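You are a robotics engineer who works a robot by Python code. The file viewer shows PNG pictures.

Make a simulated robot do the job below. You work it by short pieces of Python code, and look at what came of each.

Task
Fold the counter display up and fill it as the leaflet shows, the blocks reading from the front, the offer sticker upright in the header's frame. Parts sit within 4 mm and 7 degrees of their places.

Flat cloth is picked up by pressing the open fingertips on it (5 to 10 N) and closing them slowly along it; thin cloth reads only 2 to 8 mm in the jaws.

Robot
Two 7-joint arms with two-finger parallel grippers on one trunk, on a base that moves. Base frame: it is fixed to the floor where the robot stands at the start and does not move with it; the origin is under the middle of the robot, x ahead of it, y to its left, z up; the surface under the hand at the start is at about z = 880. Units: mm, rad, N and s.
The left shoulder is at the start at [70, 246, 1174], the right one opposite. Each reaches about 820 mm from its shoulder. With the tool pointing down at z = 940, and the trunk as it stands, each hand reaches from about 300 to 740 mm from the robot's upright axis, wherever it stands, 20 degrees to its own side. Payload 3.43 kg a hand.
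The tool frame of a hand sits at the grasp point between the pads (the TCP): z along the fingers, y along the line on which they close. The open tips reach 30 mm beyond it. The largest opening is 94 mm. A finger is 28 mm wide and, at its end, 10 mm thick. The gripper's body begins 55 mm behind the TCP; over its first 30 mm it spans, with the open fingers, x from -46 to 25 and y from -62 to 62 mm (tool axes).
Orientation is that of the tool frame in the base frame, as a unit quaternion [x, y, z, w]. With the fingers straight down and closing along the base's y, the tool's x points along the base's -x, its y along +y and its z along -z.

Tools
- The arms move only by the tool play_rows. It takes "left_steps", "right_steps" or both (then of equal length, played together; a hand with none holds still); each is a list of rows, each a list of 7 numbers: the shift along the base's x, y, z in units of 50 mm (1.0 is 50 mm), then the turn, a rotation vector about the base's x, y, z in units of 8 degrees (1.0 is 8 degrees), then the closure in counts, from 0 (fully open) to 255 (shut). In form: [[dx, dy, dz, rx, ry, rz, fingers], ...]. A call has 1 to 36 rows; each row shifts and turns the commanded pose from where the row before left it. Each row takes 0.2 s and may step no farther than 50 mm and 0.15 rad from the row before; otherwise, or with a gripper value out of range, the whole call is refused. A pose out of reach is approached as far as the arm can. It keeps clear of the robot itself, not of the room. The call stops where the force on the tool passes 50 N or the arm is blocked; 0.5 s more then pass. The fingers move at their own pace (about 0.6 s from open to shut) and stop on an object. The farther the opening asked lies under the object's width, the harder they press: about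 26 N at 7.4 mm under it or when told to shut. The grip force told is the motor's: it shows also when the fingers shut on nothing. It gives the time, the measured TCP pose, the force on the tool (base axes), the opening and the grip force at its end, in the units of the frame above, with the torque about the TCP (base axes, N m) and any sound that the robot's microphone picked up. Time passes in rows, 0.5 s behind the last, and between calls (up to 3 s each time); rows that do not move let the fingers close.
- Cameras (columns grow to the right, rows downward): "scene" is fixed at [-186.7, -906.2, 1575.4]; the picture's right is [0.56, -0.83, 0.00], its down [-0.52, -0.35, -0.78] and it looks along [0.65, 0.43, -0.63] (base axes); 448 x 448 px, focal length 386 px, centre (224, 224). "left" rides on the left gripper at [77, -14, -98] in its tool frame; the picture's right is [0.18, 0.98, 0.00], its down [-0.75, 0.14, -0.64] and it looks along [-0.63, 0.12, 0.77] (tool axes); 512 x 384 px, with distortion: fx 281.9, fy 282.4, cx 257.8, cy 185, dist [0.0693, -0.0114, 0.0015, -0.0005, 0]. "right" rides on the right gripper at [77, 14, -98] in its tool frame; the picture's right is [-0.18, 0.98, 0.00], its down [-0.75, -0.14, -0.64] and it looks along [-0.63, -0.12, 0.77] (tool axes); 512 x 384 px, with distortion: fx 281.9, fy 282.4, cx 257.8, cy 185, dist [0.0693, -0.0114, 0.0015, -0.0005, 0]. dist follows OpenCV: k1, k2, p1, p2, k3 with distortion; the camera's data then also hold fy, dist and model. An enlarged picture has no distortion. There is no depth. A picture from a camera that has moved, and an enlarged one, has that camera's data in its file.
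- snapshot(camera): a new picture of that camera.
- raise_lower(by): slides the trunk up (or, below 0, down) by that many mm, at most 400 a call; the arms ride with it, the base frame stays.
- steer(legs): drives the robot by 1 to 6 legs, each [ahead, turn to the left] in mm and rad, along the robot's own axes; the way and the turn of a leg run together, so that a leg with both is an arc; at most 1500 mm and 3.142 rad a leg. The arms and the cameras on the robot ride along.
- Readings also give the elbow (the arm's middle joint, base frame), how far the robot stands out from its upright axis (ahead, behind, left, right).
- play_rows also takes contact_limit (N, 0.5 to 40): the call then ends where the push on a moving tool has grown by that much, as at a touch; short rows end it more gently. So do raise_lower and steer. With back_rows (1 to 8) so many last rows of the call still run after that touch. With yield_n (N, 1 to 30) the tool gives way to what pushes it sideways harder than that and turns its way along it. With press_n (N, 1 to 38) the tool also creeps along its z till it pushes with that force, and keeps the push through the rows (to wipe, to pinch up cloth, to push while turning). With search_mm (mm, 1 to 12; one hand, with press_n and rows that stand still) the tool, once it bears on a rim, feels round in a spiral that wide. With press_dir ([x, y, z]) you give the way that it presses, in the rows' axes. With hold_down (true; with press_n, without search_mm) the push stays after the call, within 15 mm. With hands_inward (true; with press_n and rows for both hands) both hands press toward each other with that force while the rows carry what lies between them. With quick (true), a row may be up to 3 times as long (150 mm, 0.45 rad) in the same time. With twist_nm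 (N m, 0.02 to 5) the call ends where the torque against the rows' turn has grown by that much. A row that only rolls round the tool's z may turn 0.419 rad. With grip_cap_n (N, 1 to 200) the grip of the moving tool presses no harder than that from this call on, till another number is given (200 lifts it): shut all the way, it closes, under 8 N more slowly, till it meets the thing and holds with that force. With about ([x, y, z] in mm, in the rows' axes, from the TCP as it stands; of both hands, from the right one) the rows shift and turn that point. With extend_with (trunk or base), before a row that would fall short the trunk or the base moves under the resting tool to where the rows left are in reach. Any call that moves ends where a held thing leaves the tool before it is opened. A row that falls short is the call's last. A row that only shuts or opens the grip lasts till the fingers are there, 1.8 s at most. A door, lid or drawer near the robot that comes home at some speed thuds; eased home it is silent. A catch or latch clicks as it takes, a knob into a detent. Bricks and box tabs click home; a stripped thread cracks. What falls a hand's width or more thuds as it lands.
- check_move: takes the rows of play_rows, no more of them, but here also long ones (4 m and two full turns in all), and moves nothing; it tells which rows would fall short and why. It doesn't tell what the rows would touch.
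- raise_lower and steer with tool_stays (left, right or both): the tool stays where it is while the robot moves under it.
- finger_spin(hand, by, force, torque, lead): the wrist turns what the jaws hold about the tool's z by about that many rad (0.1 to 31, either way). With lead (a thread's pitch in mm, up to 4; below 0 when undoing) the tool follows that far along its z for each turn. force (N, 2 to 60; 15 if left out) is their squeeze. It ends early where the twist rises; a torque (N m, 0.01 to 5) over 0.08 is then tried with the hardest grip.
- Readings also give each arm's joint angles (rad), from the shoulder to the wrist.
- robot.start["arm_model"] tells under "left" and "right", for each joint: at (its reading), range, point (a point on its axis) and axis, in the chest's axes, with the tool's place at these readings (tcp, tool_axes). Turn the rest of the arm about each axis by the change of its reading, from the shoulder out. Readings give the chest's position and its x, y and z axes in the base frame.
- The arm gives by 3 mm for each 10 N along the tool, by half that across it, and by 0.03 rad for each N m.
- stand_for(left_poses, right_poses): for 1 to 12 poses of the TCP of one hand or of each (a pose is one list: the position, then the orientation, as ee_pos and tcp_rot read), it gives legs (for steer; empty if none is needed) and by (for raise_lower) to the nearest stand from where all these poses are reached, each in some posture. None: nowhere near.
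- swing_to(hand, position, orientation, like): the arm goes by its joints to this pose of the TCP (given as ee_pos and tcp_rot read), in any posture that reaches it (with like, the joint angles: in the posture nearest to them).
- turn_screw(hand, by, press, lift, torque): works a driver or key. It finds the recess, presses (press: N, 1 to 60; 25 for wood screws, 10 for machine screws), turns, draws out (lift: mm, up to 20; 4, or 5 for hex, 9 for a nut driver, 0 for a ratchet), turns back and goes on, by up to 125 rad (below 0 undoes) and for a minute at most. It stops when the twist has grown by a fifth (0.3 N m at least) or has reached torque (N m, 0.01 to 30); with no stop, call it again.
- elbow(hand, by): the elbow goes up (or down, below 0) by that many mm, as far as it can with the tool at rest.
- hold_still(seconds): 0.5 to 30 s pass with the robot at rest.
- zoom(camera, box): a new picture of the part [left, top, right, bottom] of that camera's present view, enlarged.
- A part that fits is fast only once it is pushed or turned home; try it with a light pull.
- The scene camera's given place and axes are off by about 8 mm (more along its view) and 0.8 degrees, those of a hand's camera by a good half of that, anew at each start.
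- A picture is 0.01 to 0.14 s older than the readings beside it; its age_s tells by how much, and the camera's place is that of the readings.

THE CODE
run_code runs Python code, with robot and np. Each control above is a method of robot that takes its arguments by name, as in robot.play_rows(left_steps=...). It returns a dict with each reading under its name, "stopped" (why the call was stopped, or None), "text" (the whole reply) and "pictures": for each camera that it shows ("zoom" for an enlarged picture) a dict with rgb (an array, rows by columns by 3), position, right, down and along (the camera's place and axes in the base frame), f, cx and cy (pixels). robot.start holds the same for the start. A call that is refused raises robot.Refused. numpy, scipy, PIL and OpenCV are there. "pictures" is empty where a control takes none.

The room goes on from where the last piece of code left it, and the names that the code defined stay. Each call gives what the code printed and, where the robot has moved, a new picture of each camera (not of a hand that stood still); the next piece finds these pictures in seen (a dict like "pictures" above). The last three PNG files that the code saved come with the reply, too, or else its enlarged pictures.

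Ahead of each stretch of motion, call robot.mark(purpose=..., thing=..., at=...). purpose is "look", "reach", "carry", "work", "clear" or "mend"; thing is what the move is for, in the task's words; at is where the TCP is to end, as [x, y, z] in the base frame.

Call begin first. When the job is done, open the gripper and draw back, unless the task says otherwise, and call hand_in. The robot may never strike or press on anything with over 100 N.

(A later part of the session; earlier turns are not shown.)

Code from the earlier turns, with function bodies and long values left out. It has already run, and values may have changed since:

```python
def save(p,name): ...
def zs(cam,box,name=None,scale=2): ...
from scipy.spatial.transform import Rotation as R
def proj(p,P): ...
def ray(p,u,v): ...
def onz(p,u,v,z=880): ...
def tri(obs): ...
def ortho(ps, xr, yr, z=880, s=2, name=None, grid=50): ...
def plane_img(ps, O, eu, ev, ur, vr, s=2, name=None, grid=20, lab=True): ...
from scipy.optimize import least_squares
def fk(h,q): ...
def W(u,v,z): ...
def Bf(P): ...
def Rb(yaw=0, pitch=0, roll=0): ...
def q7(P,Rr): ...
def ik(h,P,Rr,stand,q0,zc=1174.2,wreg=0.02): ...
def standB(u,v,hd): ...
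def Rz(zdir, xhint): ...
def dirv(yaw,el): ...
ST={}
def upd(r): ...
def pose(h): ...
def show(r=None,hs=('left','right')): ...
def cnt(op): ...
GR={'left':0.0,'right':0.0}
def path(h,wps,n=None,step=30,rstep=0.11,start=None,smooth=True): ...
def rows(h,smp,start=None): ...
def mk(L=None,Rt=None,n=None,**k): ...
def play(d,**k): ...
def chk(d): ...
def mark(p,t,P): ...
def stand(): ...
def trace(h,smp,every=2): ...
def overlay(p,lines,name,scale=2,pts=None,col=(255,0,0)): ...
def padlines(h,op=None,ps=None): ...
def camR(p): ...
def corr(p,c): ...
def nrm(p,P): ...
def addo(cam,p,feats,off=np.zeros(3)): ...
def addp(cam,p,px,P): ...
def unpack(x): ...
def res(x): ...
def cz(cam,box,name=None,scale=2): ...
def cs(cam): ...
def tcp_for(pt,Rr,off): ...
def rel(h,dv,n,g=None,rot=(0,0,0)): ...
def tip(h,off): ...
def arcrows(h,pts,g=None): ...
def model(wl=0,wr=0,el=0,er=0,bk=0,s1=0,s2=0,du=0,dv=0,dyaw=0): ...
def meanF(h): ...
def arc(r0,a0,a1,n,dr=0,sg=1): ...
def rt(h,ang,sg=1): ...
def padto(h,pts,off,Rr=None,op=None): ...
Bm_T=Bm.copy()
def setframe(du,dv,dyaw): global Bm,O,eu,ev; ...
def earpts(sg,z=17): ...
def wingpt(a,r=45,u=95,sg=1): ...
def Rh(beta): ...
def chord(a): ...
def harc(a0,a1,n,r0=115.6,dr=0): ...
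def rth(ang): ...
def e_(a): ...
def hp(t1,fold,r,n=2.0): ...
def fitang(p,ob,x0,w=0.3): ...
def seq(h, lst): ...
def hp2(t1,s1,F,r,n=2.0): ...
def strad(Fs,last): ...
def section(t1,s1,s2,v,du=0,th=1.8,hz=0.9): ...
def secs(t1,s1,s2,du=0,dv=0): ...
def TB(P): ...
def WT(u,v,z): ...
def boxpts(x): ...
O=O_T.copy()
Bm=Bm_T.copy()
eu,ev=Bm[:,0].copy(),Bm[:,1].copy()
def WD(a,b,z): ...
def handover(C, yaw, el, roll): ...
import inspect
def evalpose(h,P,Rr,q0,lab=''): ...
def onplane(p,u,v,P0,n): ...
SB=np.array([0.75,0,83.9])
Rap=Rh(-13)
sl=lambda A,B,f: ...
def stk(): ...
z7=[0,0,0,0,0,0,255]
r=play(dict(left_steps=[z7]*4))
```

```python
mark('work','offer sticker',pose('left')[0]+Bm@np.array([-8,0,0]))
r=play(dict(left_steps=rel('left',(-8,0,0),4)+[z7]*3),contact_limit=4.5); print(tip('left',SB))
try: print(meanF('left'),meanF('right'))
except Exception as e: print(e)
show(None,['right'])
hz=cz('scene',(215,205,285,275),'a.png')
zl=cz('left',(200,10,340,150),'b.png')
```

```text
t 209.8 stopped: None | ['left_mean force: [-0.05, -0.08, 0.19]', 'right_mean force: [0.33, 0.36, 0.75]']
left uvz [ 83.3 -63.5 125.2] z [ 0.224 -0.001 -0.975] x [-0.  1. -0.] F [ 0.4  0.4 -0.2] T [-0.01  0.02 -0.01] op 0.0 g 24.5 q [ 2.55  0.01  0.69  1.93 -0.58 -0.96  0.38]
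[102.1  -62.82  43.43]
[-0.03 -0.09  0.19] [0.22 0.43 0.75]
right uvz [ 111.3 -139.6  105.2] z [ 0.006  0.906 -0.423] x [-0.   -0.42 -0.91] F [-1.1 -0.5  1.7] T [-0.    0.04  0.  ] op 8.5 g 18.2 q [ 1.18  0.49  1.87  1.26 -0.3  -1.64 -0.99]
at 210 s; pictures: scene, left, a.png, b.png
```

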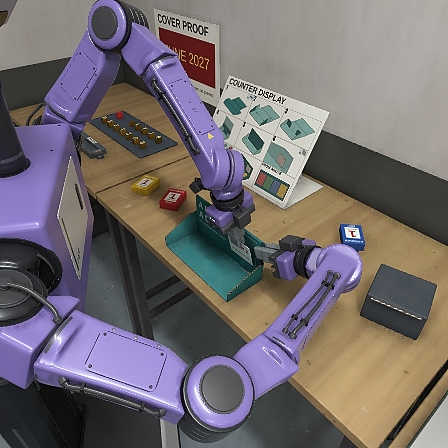

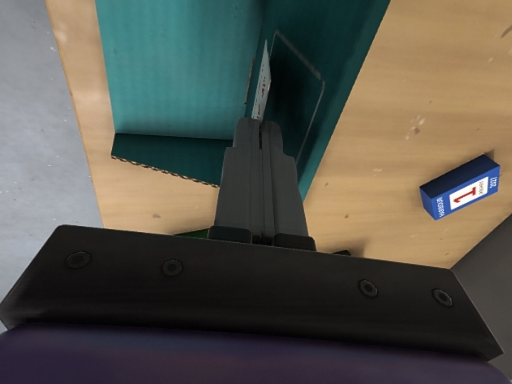

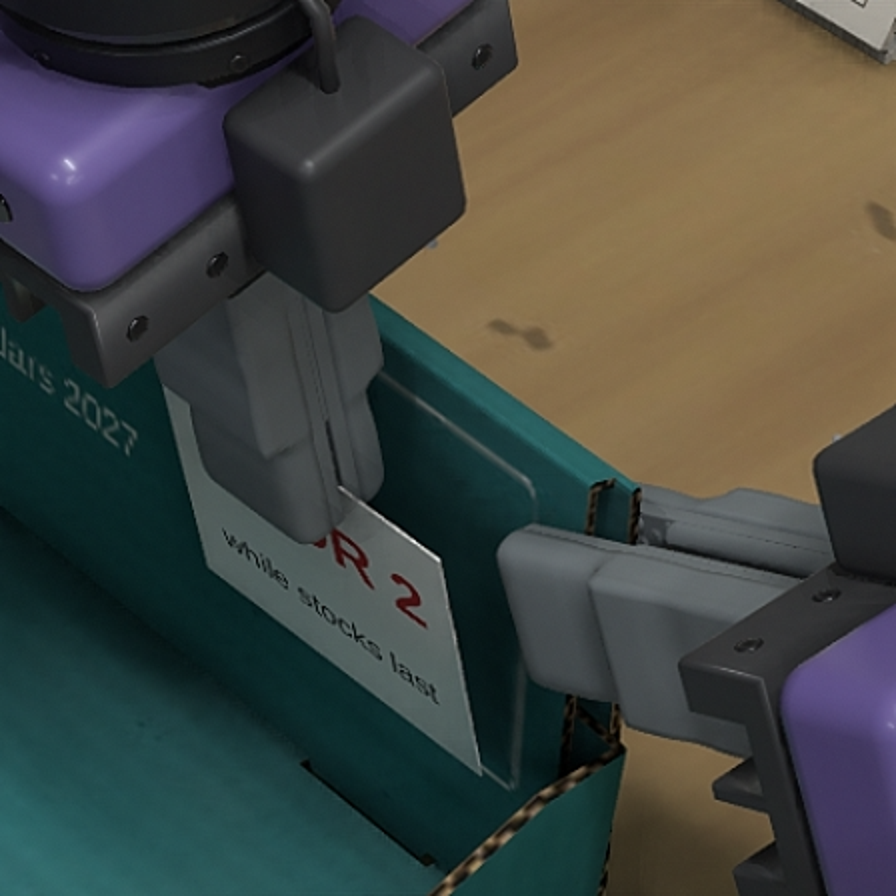

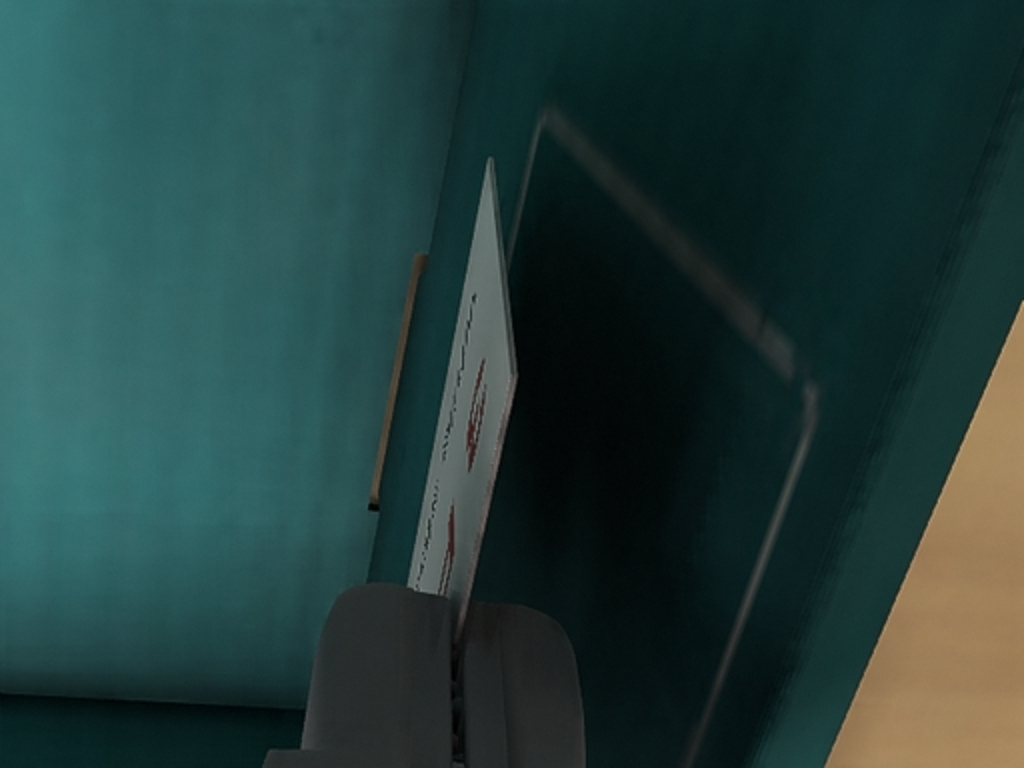

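```python
SC=np.array([0.75,0,52.0])
al=12
Rl2=R.from_rotvec([0,0,-np.radians(al)])*Rh(0)
Pl2=tcp_for((83,-63,74.8),Rl2,SC)
Rr2=Rz(dirv(90-al,25),(0,0,-1))
es=np.array([np.sin(np.radians(al)),np.cos(np.radians(al)),0])
tipg=np.array([83,-63,82])-es*(38-9)
Pr2=tcp_for(tipg,Rr2,[0,0,30])
PR,RR=pose('right'); PL,RL=pose('left')
# right: open, back out, swing to the sticker's right edge
sR=[(PR,RR,cnt(18)),(PR,RR,cnt(24))]
GRs=GR['right']; GR['right']=cnt(24)
sR+=path('right',[(PR-RR.apply([0,0,30]),RR,24),(Pr2-Rr2.apply([0,0,42])+Bm@np.array([12,0,0]),sl(RR,Rr2,0.7),20),(Pr2-Rr2.apply([0,0,24]),Rr2,18)],n=9)
GR['right']=GRs
sL=path('left',[(Pl2,Rl2,None)],n=5); sL+= [sL[-1]]*(len(sR)-len(sL))
for (a_,ra,g),(b_,rb,_) in zip(sR,sL):
    o=94*(1-g/255)/2
    print(np.round(Bf(a_+ra.apply([-14,-o-10,30]))),np.round(Bf(a_+ra.apply([14,-o-10,30]))),np.round(Bf(a_+ra.apply([77,14,-98]))),'|',np.round(Bf(b_+rb.apply([-37,0,84]))),np.round(Bf(b_+rb.apply([0,14,0]))))
d=dict(right_steps=rows('right',sR),left_steps=rows('left',sL)); r=chk(d)
```

```text
[ 130. -107.  105.] [ 130. -118.   80.] [  96. -261.   77.] | [  97. -101.   43.] [ 97. -64. 128.]
[ 133. -107.  105.] [ 133. -118.   80.] [  96. -261.   77.] | [  91. -101.   42.] [ 97. -65. 128.]
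[ 136. -120.  111.] [ 136. -131.   86.] [  99. -274.   83.] | [  86. -101.   42.] [ 97. -65. 127.]
[ 136. -129.  116.] [ 136. -141.   91.] [  99. -284.   88.] | [  81. -101.   42.] [ 97. -66. 127.]
[ 133. -134.  118.] [ 133. -146.   93.] [  96. -288.   90.] | [  75. -100.   43.] [ 97. -67. 127.]
[ 128. -134.  117.] [ 127. -146.   92.] [  86. -287.   89.] | [  75. -100.   43.] [ 97. -67. 127.]
[ 118. -133.  116.] [ 117. -145.   91.] [  71. -284.   88.] | [  75. -100.   43.] [ 97. -67. 127.]
[ 107. -130.  114.] [ 106. -142.   89.] [  56. -279.   86.] | [  75. -100.   43.] [ 97. -67. 127.]
[ 100. -125.  112.] [  98. -137.   87.] [  44. -273.   84.] | [  75. -100.   43.] [ 97. -67. 127.]
[  96. -119.  109.] [  94. -131.   84.] [  35. -265.   81.] | [  75. -100.   43.] [ 97. -67. 127.]
[  92. -111.  105.] [  90. -122.   79.] [  28. -255.   76.] | [  75. -100.   43.] [ 97. -67. 127.]
11 rows: every row is in reach
at 210 s; pictures: scene
```

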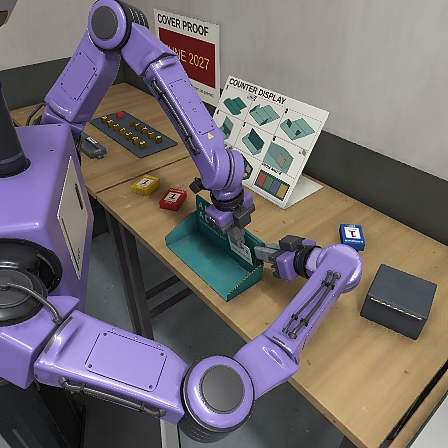

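```python
mark('mend','offer sticker',Pr2)
r=play(d)
hz=cz('scene',(205,205,295,295)); overlay(hz,[stk()]+padlines('right'),'a.png')
zr=cz('right',(180,20,360,200)); overlay(zr,[stk()]+padlines('right'),'c.png')
PR,RR=pose('right'); print(np.round(RR.inv().apply(np.array(stk()[:4])-PR),1)); print(tip('left',SC))
```

```text
t 212.7 stopped: None | []
left uvz [ 84.2 -62.5 126.6] z [ 0.001 -0.001 -1.   ] x [ 0.21  0.98 -0.  ] F [-0.1  0.7  0.2] T [-0.04  0.04  0.  ] op 0.0 g 24.6 q [ 2.4   0.19  0.77  1.84 -0.46 -1.13  0.07]
right uvz [  66.  -139.7  105.3] z [ 0.196  0.888 -0.417] x [-0.08 -0.41 -0.91] F [-0.2 -0.5  0.2] T [0.03 0.02 0.01] op 17.9 g 0.0 q [ 1.09  0.76  1.89  1.66 -0.49 -1.27 -0.97]
[[-50.4  -1.2 106.7]
 [-18.5  -1.5  37.7]
 [ 39.3  -1.2  64.2]
 [  7.7  -1.  133.4]]
[ 84.4  -61.86  74.6 ]
at 213 s; pictures: scene, right, left, a.png, c.png
```

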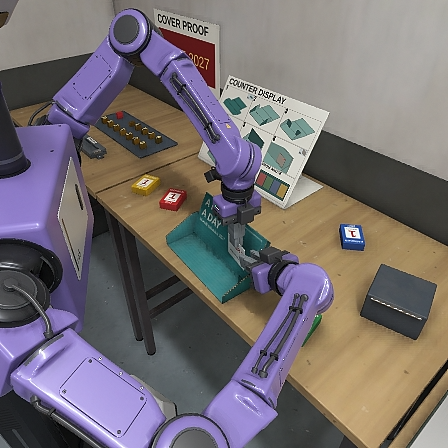

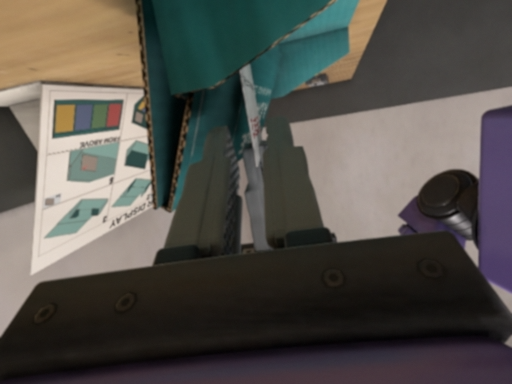

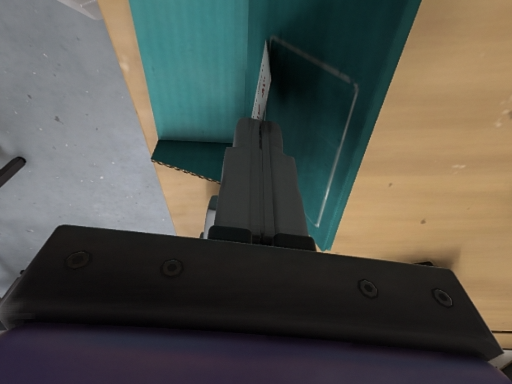

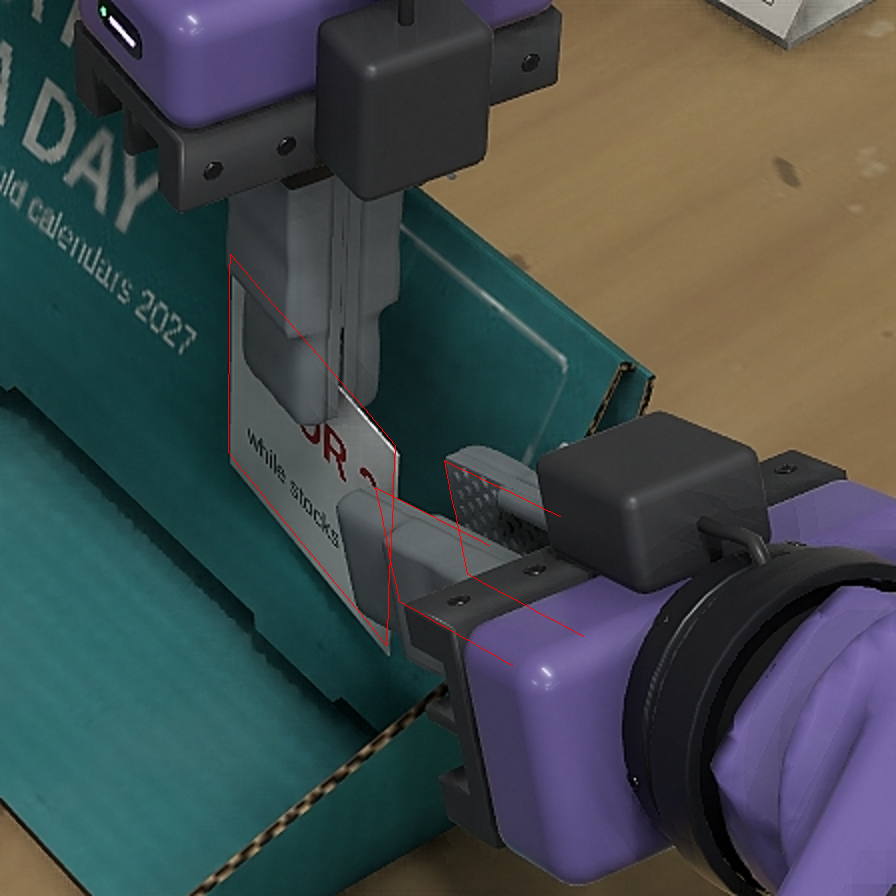

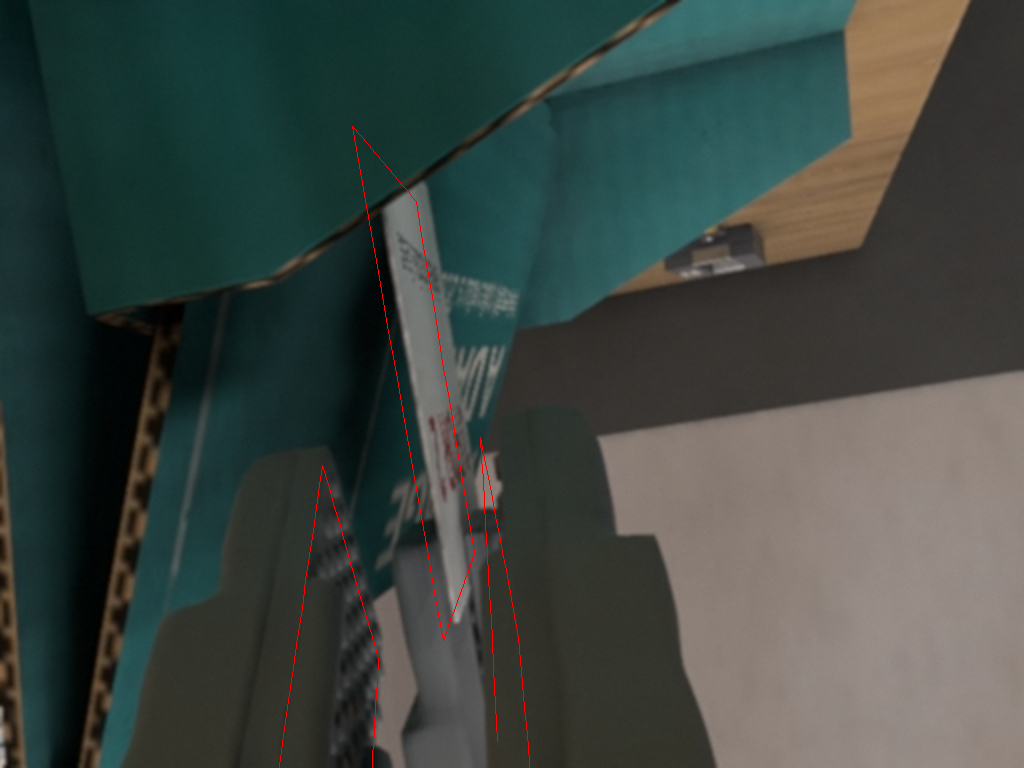

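```python
print(r['text'][-900:])
hz=cz('scene',(160,180,290,310),'a.png')
pl=cs('left'); pr=cs('right')
overlay(pl,[],'b.png'); overlay(pr,[],'c.png')
```

```text
[-0.03, 0.05, 0.0]
left_opening: 0.0
left_gripper_force: 24.6
left_joint angles: [2.398, 0.19, 0.766, 1.836, -0.459, -1.131, 0.07]
left_elbow: [426.8, -270.3, 1368.4]
right_ee_pos: [341.9, -624.7, 985.9]
right_tcp_rot: [-0.438, 0.719, 0.278, 0.463]
right_wrist_force: [-0.3, -0.4, 0.2]
right_wrist_torque: [0.03, 0.01, 0.01]
right_opening: 17.9
right_gripper_force: 0.0
right_joint angles: [1.087, 0.763, 1.892, 1.663, -0.487, -1.274, -0.967]
right_elbow: [-72.5, -769.7, 1069.0]
left joints allow a turn about the tool's z of: [4.189, -2.443]
right joints allow a turn about the tool's z of: [4.887, -2.443]
trunk travel left (down, up): [-753.0, 87.0]
robot x, y, heading: [30.8, -276.2, -0.78]
stands out: [583.0, 272.0, 347.0, 501.0]
chest position: [29.5, -274.1, 1172.0]
chest axes: [[0.713, -0.7011, -0.0002], [0.7011, 0.713, 0.0], [0.0001, -0.0002, 1.0]]
stops so far: 1, the hardest at 67 N
at 213 s; pictures: a.png, b.png, c.png
```

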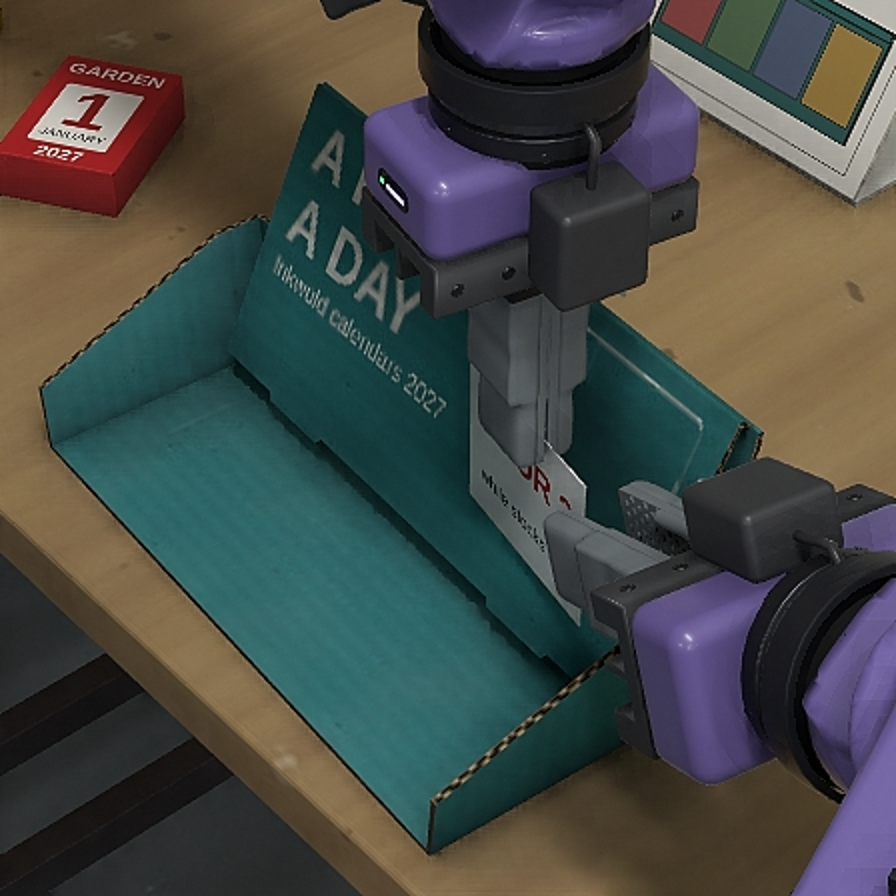

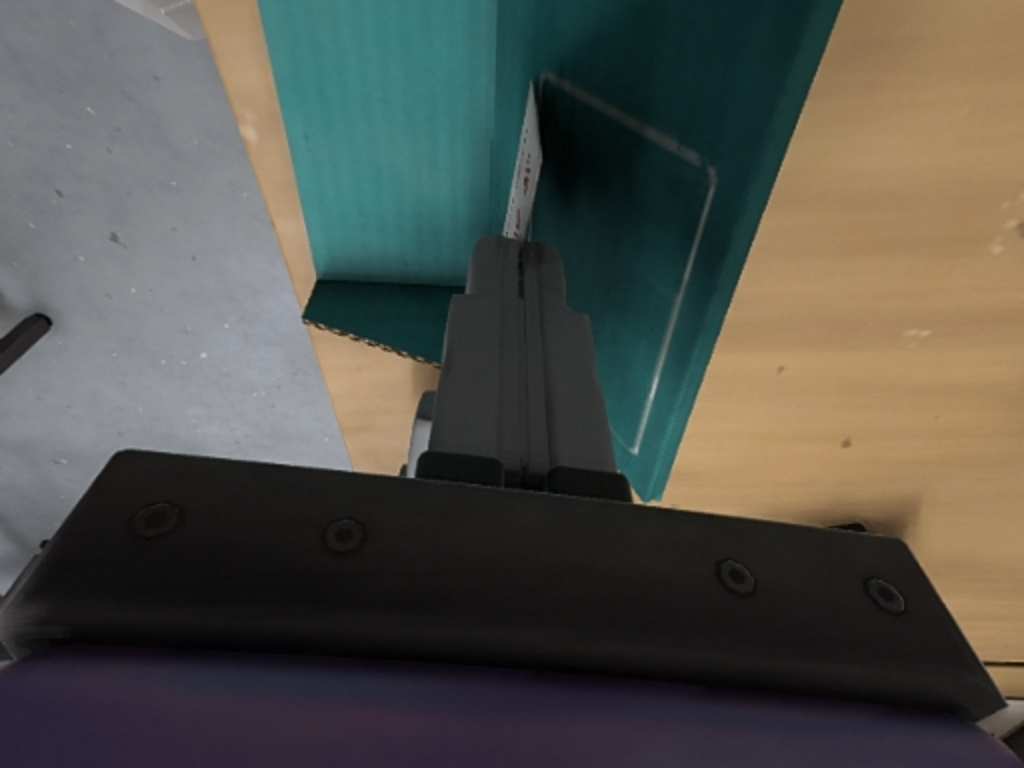

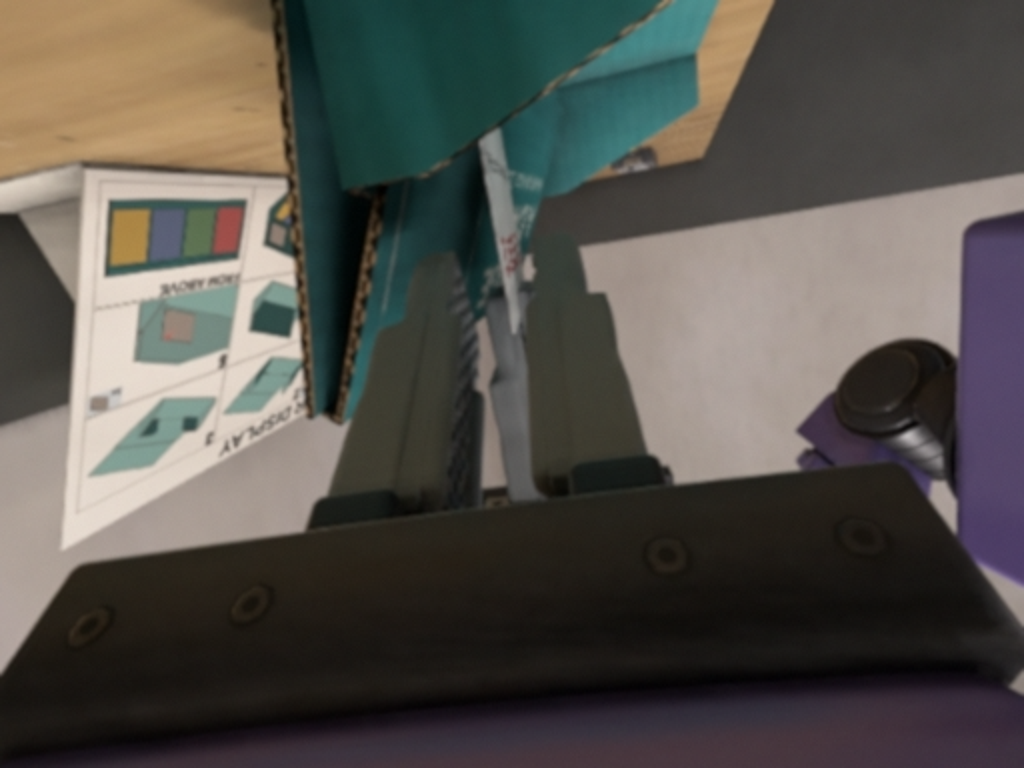

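```python
import linecache
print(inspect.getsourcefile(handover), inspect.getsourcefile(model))
ks=[k for k in linecache.cache if k.startswith('<')]
print(len(ks),ks[-30:])
```

```text
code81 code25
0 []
at 213 s; pictures: none, as the robot has not moved
```

```python
def fitdisp(x):
    m=model(wl=85,el=90,wr=85,er=90,bk=x[3],s1=x[4],s2=x[5],du=x[0],dv=x[1],dyaw=x[2])
    P=[m['floor'][0],m['floor'][3],m['head'][0],m['head'][3],m['head'][1]]
    o=(proj(hz,np.array(P))*2-np.array([(50,447),(430,853),(318,88),(740,425),(232,357)])).ravel()
    o2=(proj(pr,np.array([m['head'][3],m['back'][2]]))*2-np.array([(340,418),(311,414)])).ravel()
    return list(o)+list(o2*0.7)+[(x[4]-80)*0.1]
s=least_squares(fitdisp,[5,1,-2,83,80,85]); xs=s.x; print(np.round(xs,1),np.round(s.fun,1))
m=model(wl=85,el=90,wr=85,er=90,bk=xs[3],s1=xs[4],s2=xs[5],du=xs[0],dv=xs[1],dyaw=xs[2])
for k in('back','head'): print(k,np.round(Bf(m[k][:4]),1))
overlay(hz,list(m.values()),'a.png'); overlay(pl,list(m.values()),'b.png'); overlay(pr,list(m.values()),'c.png')
n_=np.cross(m['head'][1]-m['head'][0],m['head'][3]-m['head'][0]); n_/=np.linalg.norm(n_)
print([round(float((p-m['head'][0])@n_),1) for p in stk()[:4]])
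```

```text
[ 4.4  7.8 -4.3 77.3 92.1 77.4] [-1.3 -0.9 -2.2 -2.3 -3.6  1.2 -2.   3.4 -0.3 -4.4 -2.4  2.6 -4.5  8.
  1.2]
back [[ 121.3  125.1    1.8]
 [ 147.2  123.2  117.4]
 [ 128.3 -127.7  117.4]
 [ 102.4 -125.8    1.8]]
head [[ 140.   119.4  118.7]
 [  94.5  119.8   12.4]
 [  76.7 -116.5   12.4]
 [ 121.8 -122.9  118.7]]
[29.0, 38.4, 13.3, 3.8]
at 213 s; pictures: a.png, b.png, c.png
```

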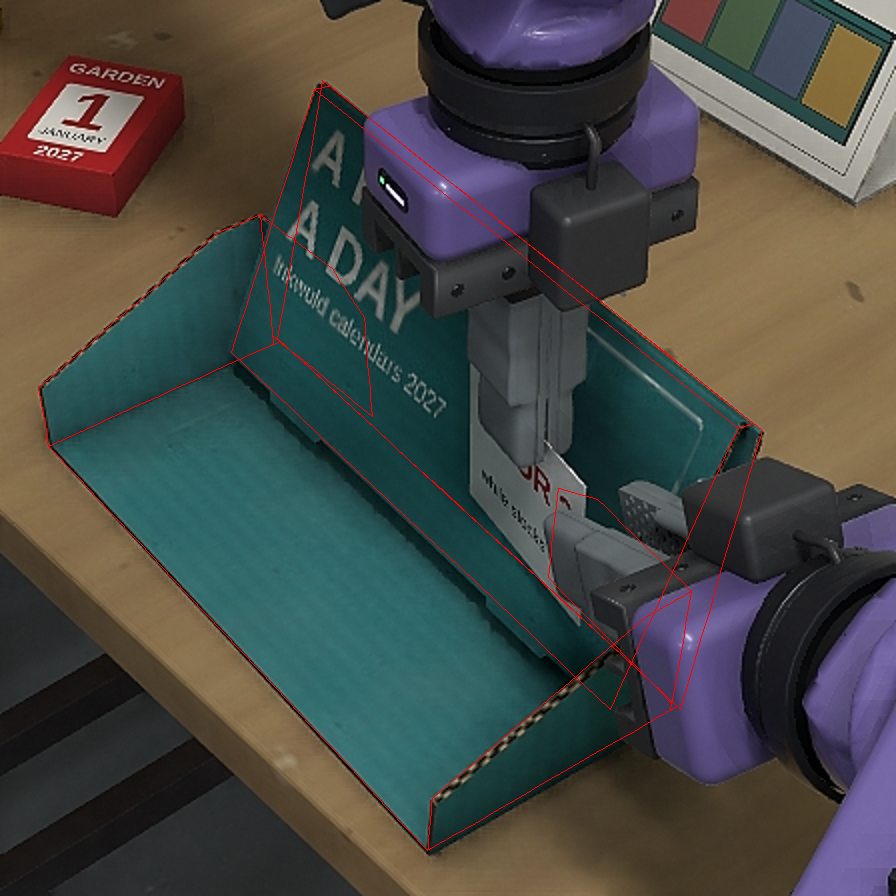

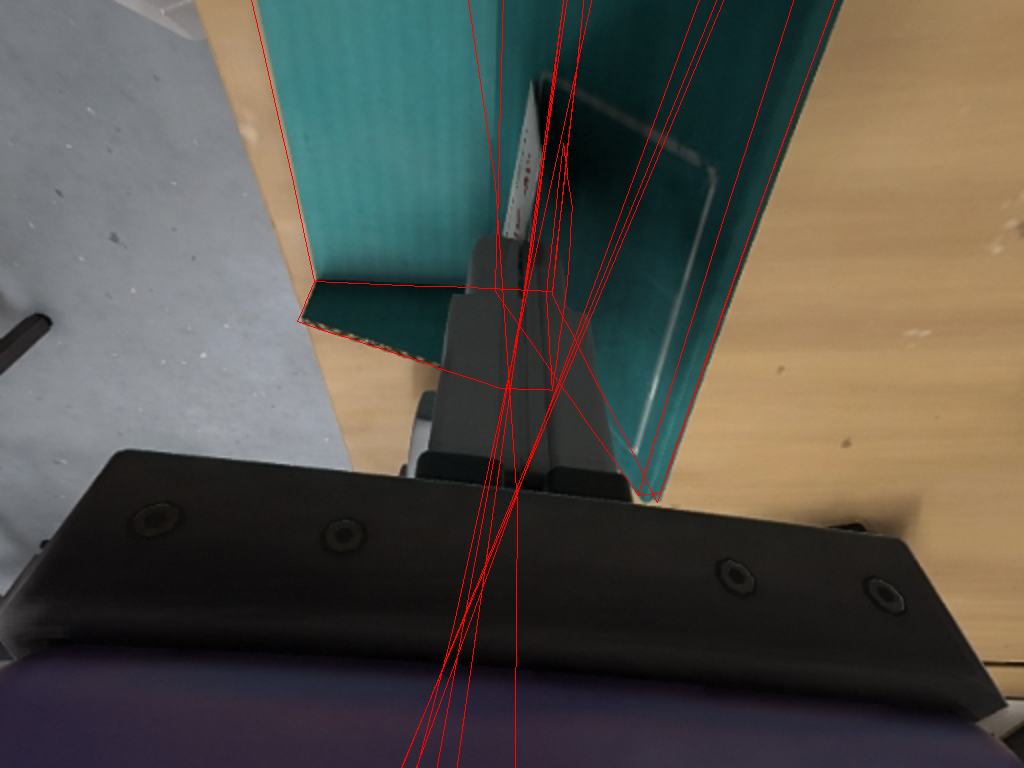

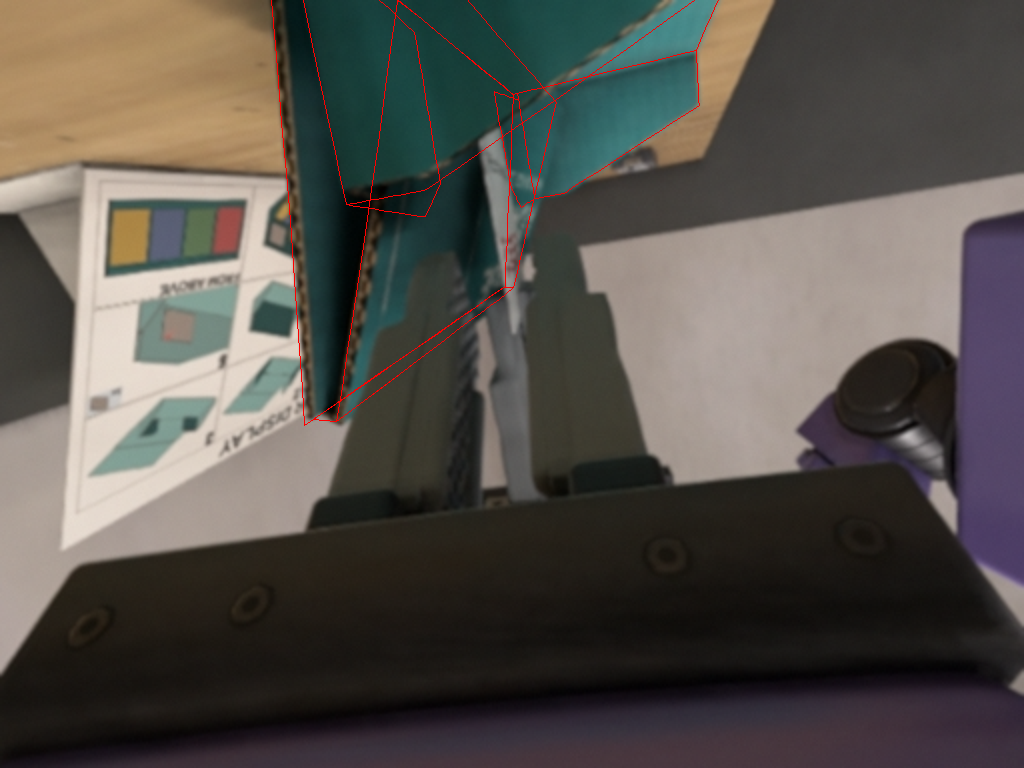

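```python
PR,RR=pose('right')
Pg=PR+RR.apply([1.5,-1.2,26])
mark('mend','offer sticker',Pg)
lst=[(PR+(Pg-PR)*f,Rr2,op) for f,op in ((0.35,18),(0.7,14),(0.92,10),(1,10),(1,10))]
r=play(dict(right_steps=seq('right',lst)),grip_cap_n=200)
PR,RR=pose('right'); print(np.round(RR.inv().apply(np.array(stk()[:4])-PR),1))
hz=cz('scene',(215,215,285,285)); overlay(hz,[stk()]+padlines('right'),'a.png')
zr=cz('right',(190,50,330,190)); overlay(zr,[stk()]+padlines('right'),'c.png')
```

```text
t 214.0 stopped: None | []
right uvz [  74.1 -116.3   93.3] z [ 0.18   0.885 -0.43 ] x [-0.09 -0.42 -0.9 ] F [-1.2  0.2 -0.1] T [0.01 0.02 0.  ] op 10.4 g 0.0 q [ 1.09  0.71  1.86  1.66 -0.53 -1.23 -0.96]
[[-52.3   0.8  78.7]
 [-19.3   1.5  10.2]
 [ 38.1   1.1  37.5]
 [  5.5   0.5 106.2]]
at 214 s; pictures: scene, right, a.png, c.png
```

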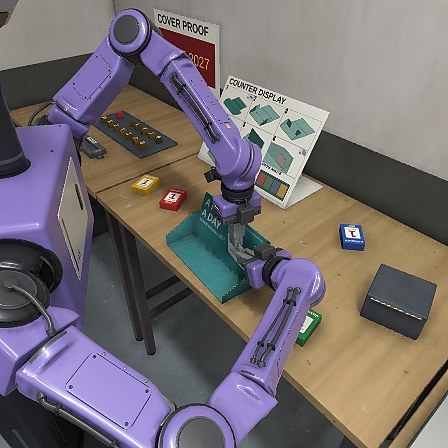

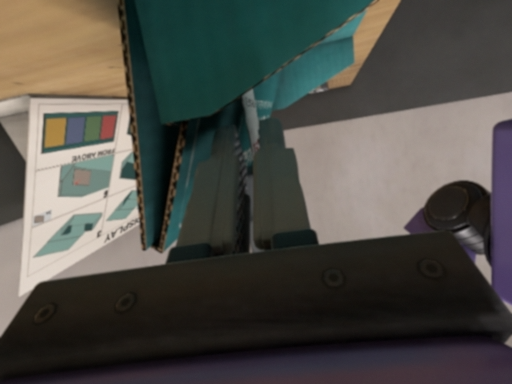

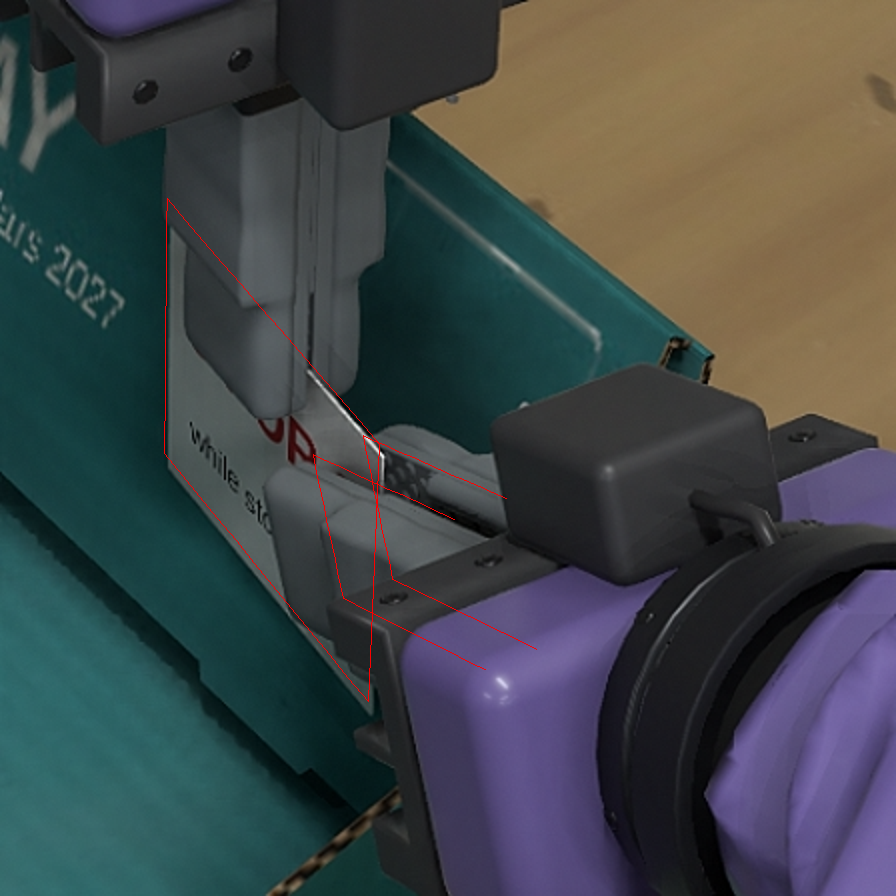

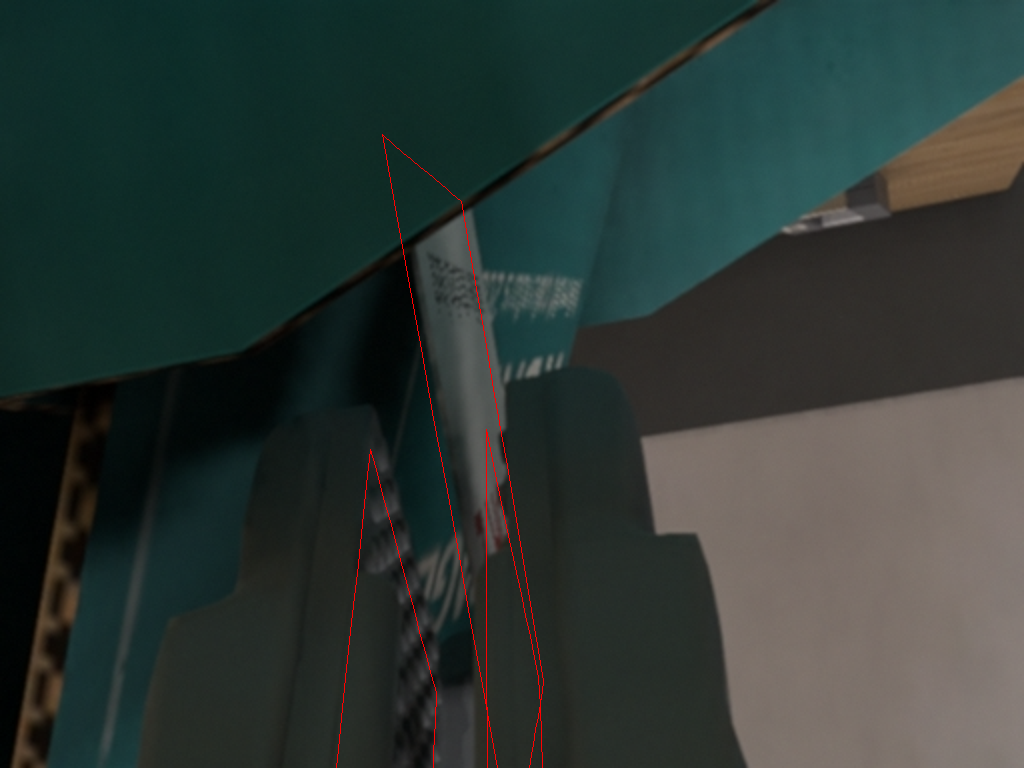

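```python
PR,RR=pose('right')
r=play(dict(right_steps=seq('right',[(PR+RR.apply([0,1.0,-0.5]),RR,0)])+[z7]*3)); print(meanF('left'),meanF('right'))
PR,RR=pose('right'); SR=RR.inv().apply(np.array(stk()[:4])-PR); print(np.round(SR,1))
if ST['right_gripper_force']>20 and np.linalg.norm(meanF('right'))<5:
    PL,RL=pose('left')
    Pup=PL+np.array([0,0,22.])
    mark('clear','offer sticker',Pup)
    r=play(dict(left_steps=seq('left',[(PL,RL,9),(PL,RL,12),(PL+[0,0,8],RL,12),(Pup,RL,12)])))
hz=cz('scene',(215,215,285,285),'a.png')
zl=cz('left',(180,0,380,200),'b.png')
```

```text
t 214.8 stopped: None | ['left_mean force: [-0.29, 0.09, 0.02]', 'right_mean force: [0.54, -0.4, -0.03]']
right uvz [  73.4 -117.3   93.4] z [ 0.183  0.884 -0.431] x [-0.09 -0.42 -0.9 ] F [ 0.7 -0.6  0.6] T [-0.01 -0.04 -0.05] op 0.0 g 23.8 q [ 1.09  0.72  1.86  1.66 -0.54 -1.23 -0.96]
[-0.3   0.01  0.02] [ 0.63 -0.24 -0.03]
[[-52.7   0.7  79.6]
 [-19.7   1.1  11.1]
 [ 37.7   0.7  38.5]
 [  5.    0.3 107.2]]
t 216.7 stopped: None | []
left uvz [ 83.  -64.6 149.3] z [-0.001 -0.001 -1.   ] x [ 0.21  0.98 -0.  ] F [-0.8 -0.3 -0.7] T [0.02 0.04 0.02] op 12.0 g 0.0 q [ 2.44  0.2   0.78  1.83 -0.4  -1.19  0.07]
at 217 s; pictures: scene, right, left, a.png, b.png
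```

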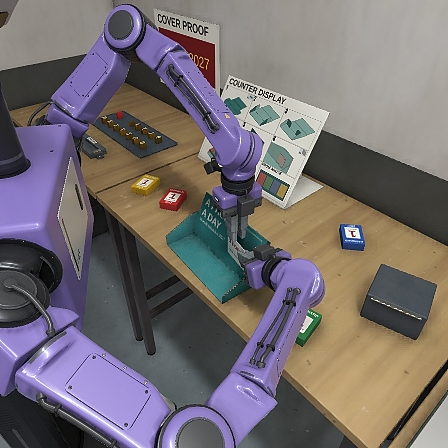

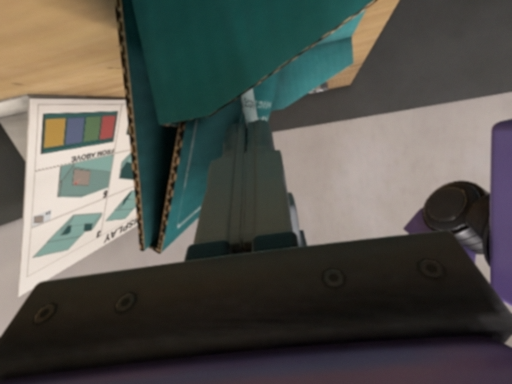

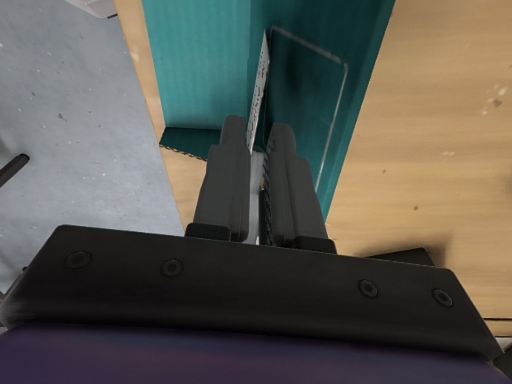

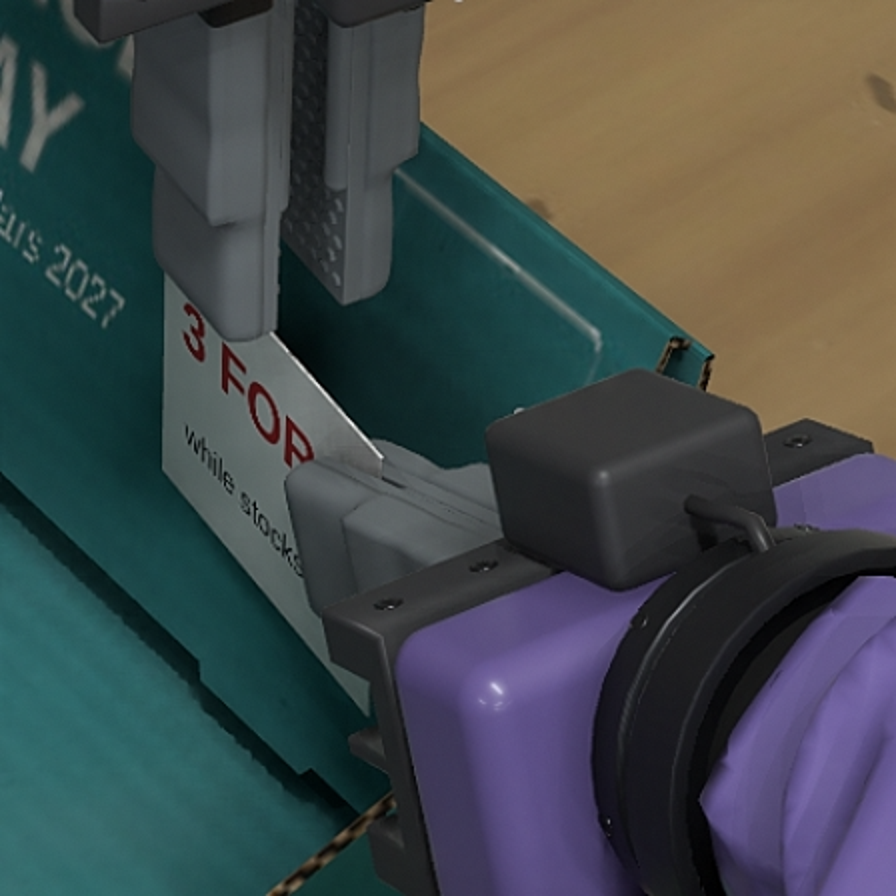

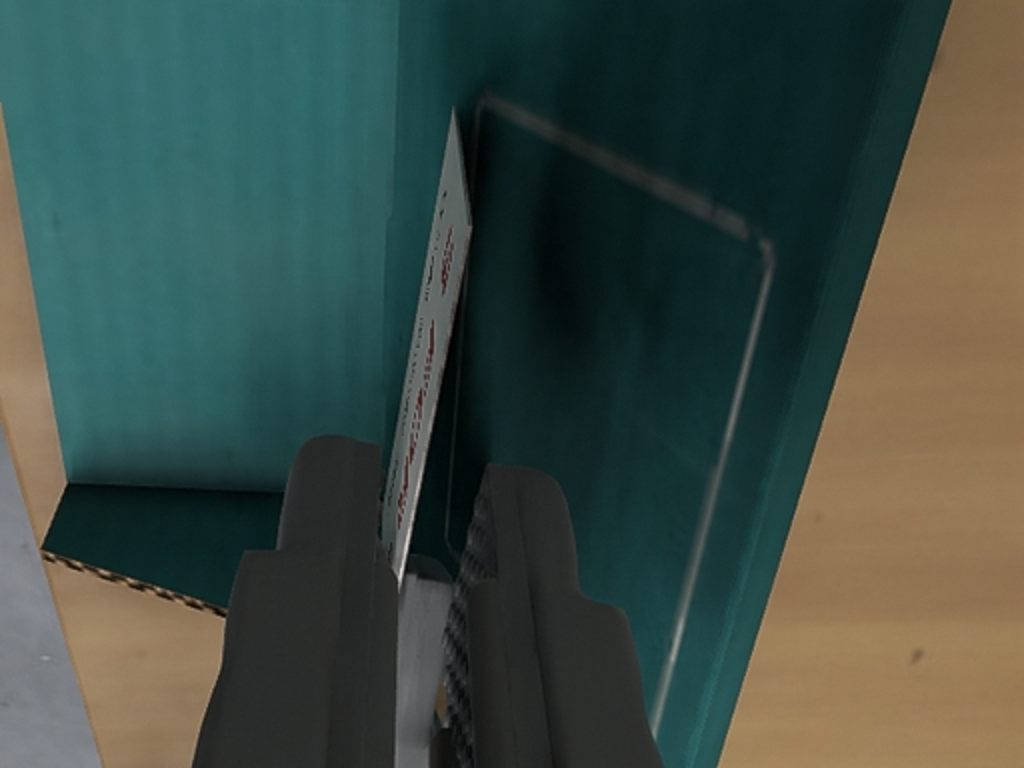

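```python
def useD(du,dv,dyaw):
    global O,Bm,eu,ev
    O=WT(du,dv,0); Bm=Bm_T@R.from_euler('z',dyaw,degrees=True).as_matrix(); eu,ev=Bm[:,0].copy(),Bm[:,1].copy()
DP=[xs[0],xs[1],xs[2]]; useD(*DP)
def stkR():
    PR,RR=pose('right'); return [PR+RR.apply(x) for x in list(SR)+[SR[0]]]
print(np.round(Bf(np.array(stkR()[:4])),1)); show()
PL,RL=pose('left'); PR,RR=pose('right')
wL=[(W(92,-50,168),sl(RL,Rh(0),0.4),30),(W(114,-3,168),Rh(0),58),(W(115,0,135),Rh(0),58),(W(115,0,82),Rh(0),58)]
wR=[(PR+Bm@np.array([-16,0,0]),RR,None)]
sL=path('left',wL,n=11); sR=path('right',wR,n=4); sR+=[sR[-1]]*(len(sL)-len(sR))
for b_,rb,g in sL:
    o=94*(1-g/255)/2; print(np.round(Bf(b_+rb.apply([0,-o,30]))),np.round(Bf(b_+rb.apply([0,o,30]))))
d=dict(right_steps=rows('right',sR),left_steps=rows('left',sL)); r=chk(d)
```

```text
[[  89.5  -25.6  106.6]
 [  79.3 -101.   106.3]
 [  79.5 -101.    42.7]
 [  89.7  -25.6   42.6]]
left uvz [ 83.8 -66.3 149.3] z [-0.001 -0.002 -1.   ] x [ 0.14  0.99 -0.  ] F [-0.8 -0.4 -0.7] T [0.02 0.04 0.02] op 12.0 g 0.0 q [ 2.44  0.2   0.78  1.83 -0.4  -1.19  0.07]
right uvz [  78.  -119.5   93.3] z [ 0.115  0.895 -0.431] x [-0.06 -0.43 -0.9 ] F [-0.3  0.1  0.4] T [ 0.07 -0.01 -0.01] op 0.0 g 23.8 q [ 1.09  0.72  1.86  1.66 -0.53 -1.23 -0.96]
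[ 77. -56. 133.] [ 99. -59. 133.]
[ 77. -46. 138.] [109. -48. 138.]
[ 81. -30. 138.] [121. -32. 138.]
[ 85. -14. 138.] [133. -15. 138.]
[ 86.  -4. 138.] [142.  -4. 138.]
[ 86.  -1. 131.] [144.  -1. 131.]
[ 86.  -0. 113.] [144.  -0. 113.]
[86. -0. 97.] [144.   0.  97.]
[86. -0. 82.] [144.   0.  82.]
[86. -0. 67.] [144.   0.  67.]
[86. -0. 52.] [144.   0.  52.]
11 rows: every row is in reach
at 217 s; pictures: scene
```

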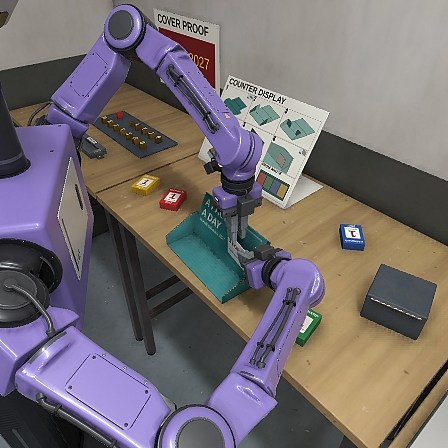

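```python
mark('mend','counter display header',wL[-1][0])
r=play(d)
m=model(wl=85,el=90,wr=85,er=90,bk=xs[3],s1=xs[4],s2=xs[5])
hz=cz('scene',(160,180,290,310)); overlay(hz,[m[k] for k in('floor','back','head')],'a.png')
zl=cz('left',(130,0,400,250)); overlay(zl,[m[k] for k in('floor','back','head')],'b.png')
```

```text
t 219.3 stopped: None | []
left uvz [115.4   1.5  81.1] z [ 0.002 -0.001 -1.   ] x [ 0.  1. -0.] F [-0.2 -0.3 -0.3] T [-0.01 -0.   -0.01] op 57.9 g 0.0 q [ 2.39  0.32  0.6   1.96 -0.62 -0.98  0.1 ]
right uvz [  61.1 -119.2   93.2] z [ 0.115  0.895 -0.431] x [-0.06 -0.43 -0.9 ] F [0.5 0.3 0.1] T [-0.01 -0.01  0.  ] op 0.0 g 23.3 q [ 1.08  0.76  1.85  1.72 -0.54 -1.2  -0.97]
at 219 s; pictures: scene, right, left, a.png, b.png
```

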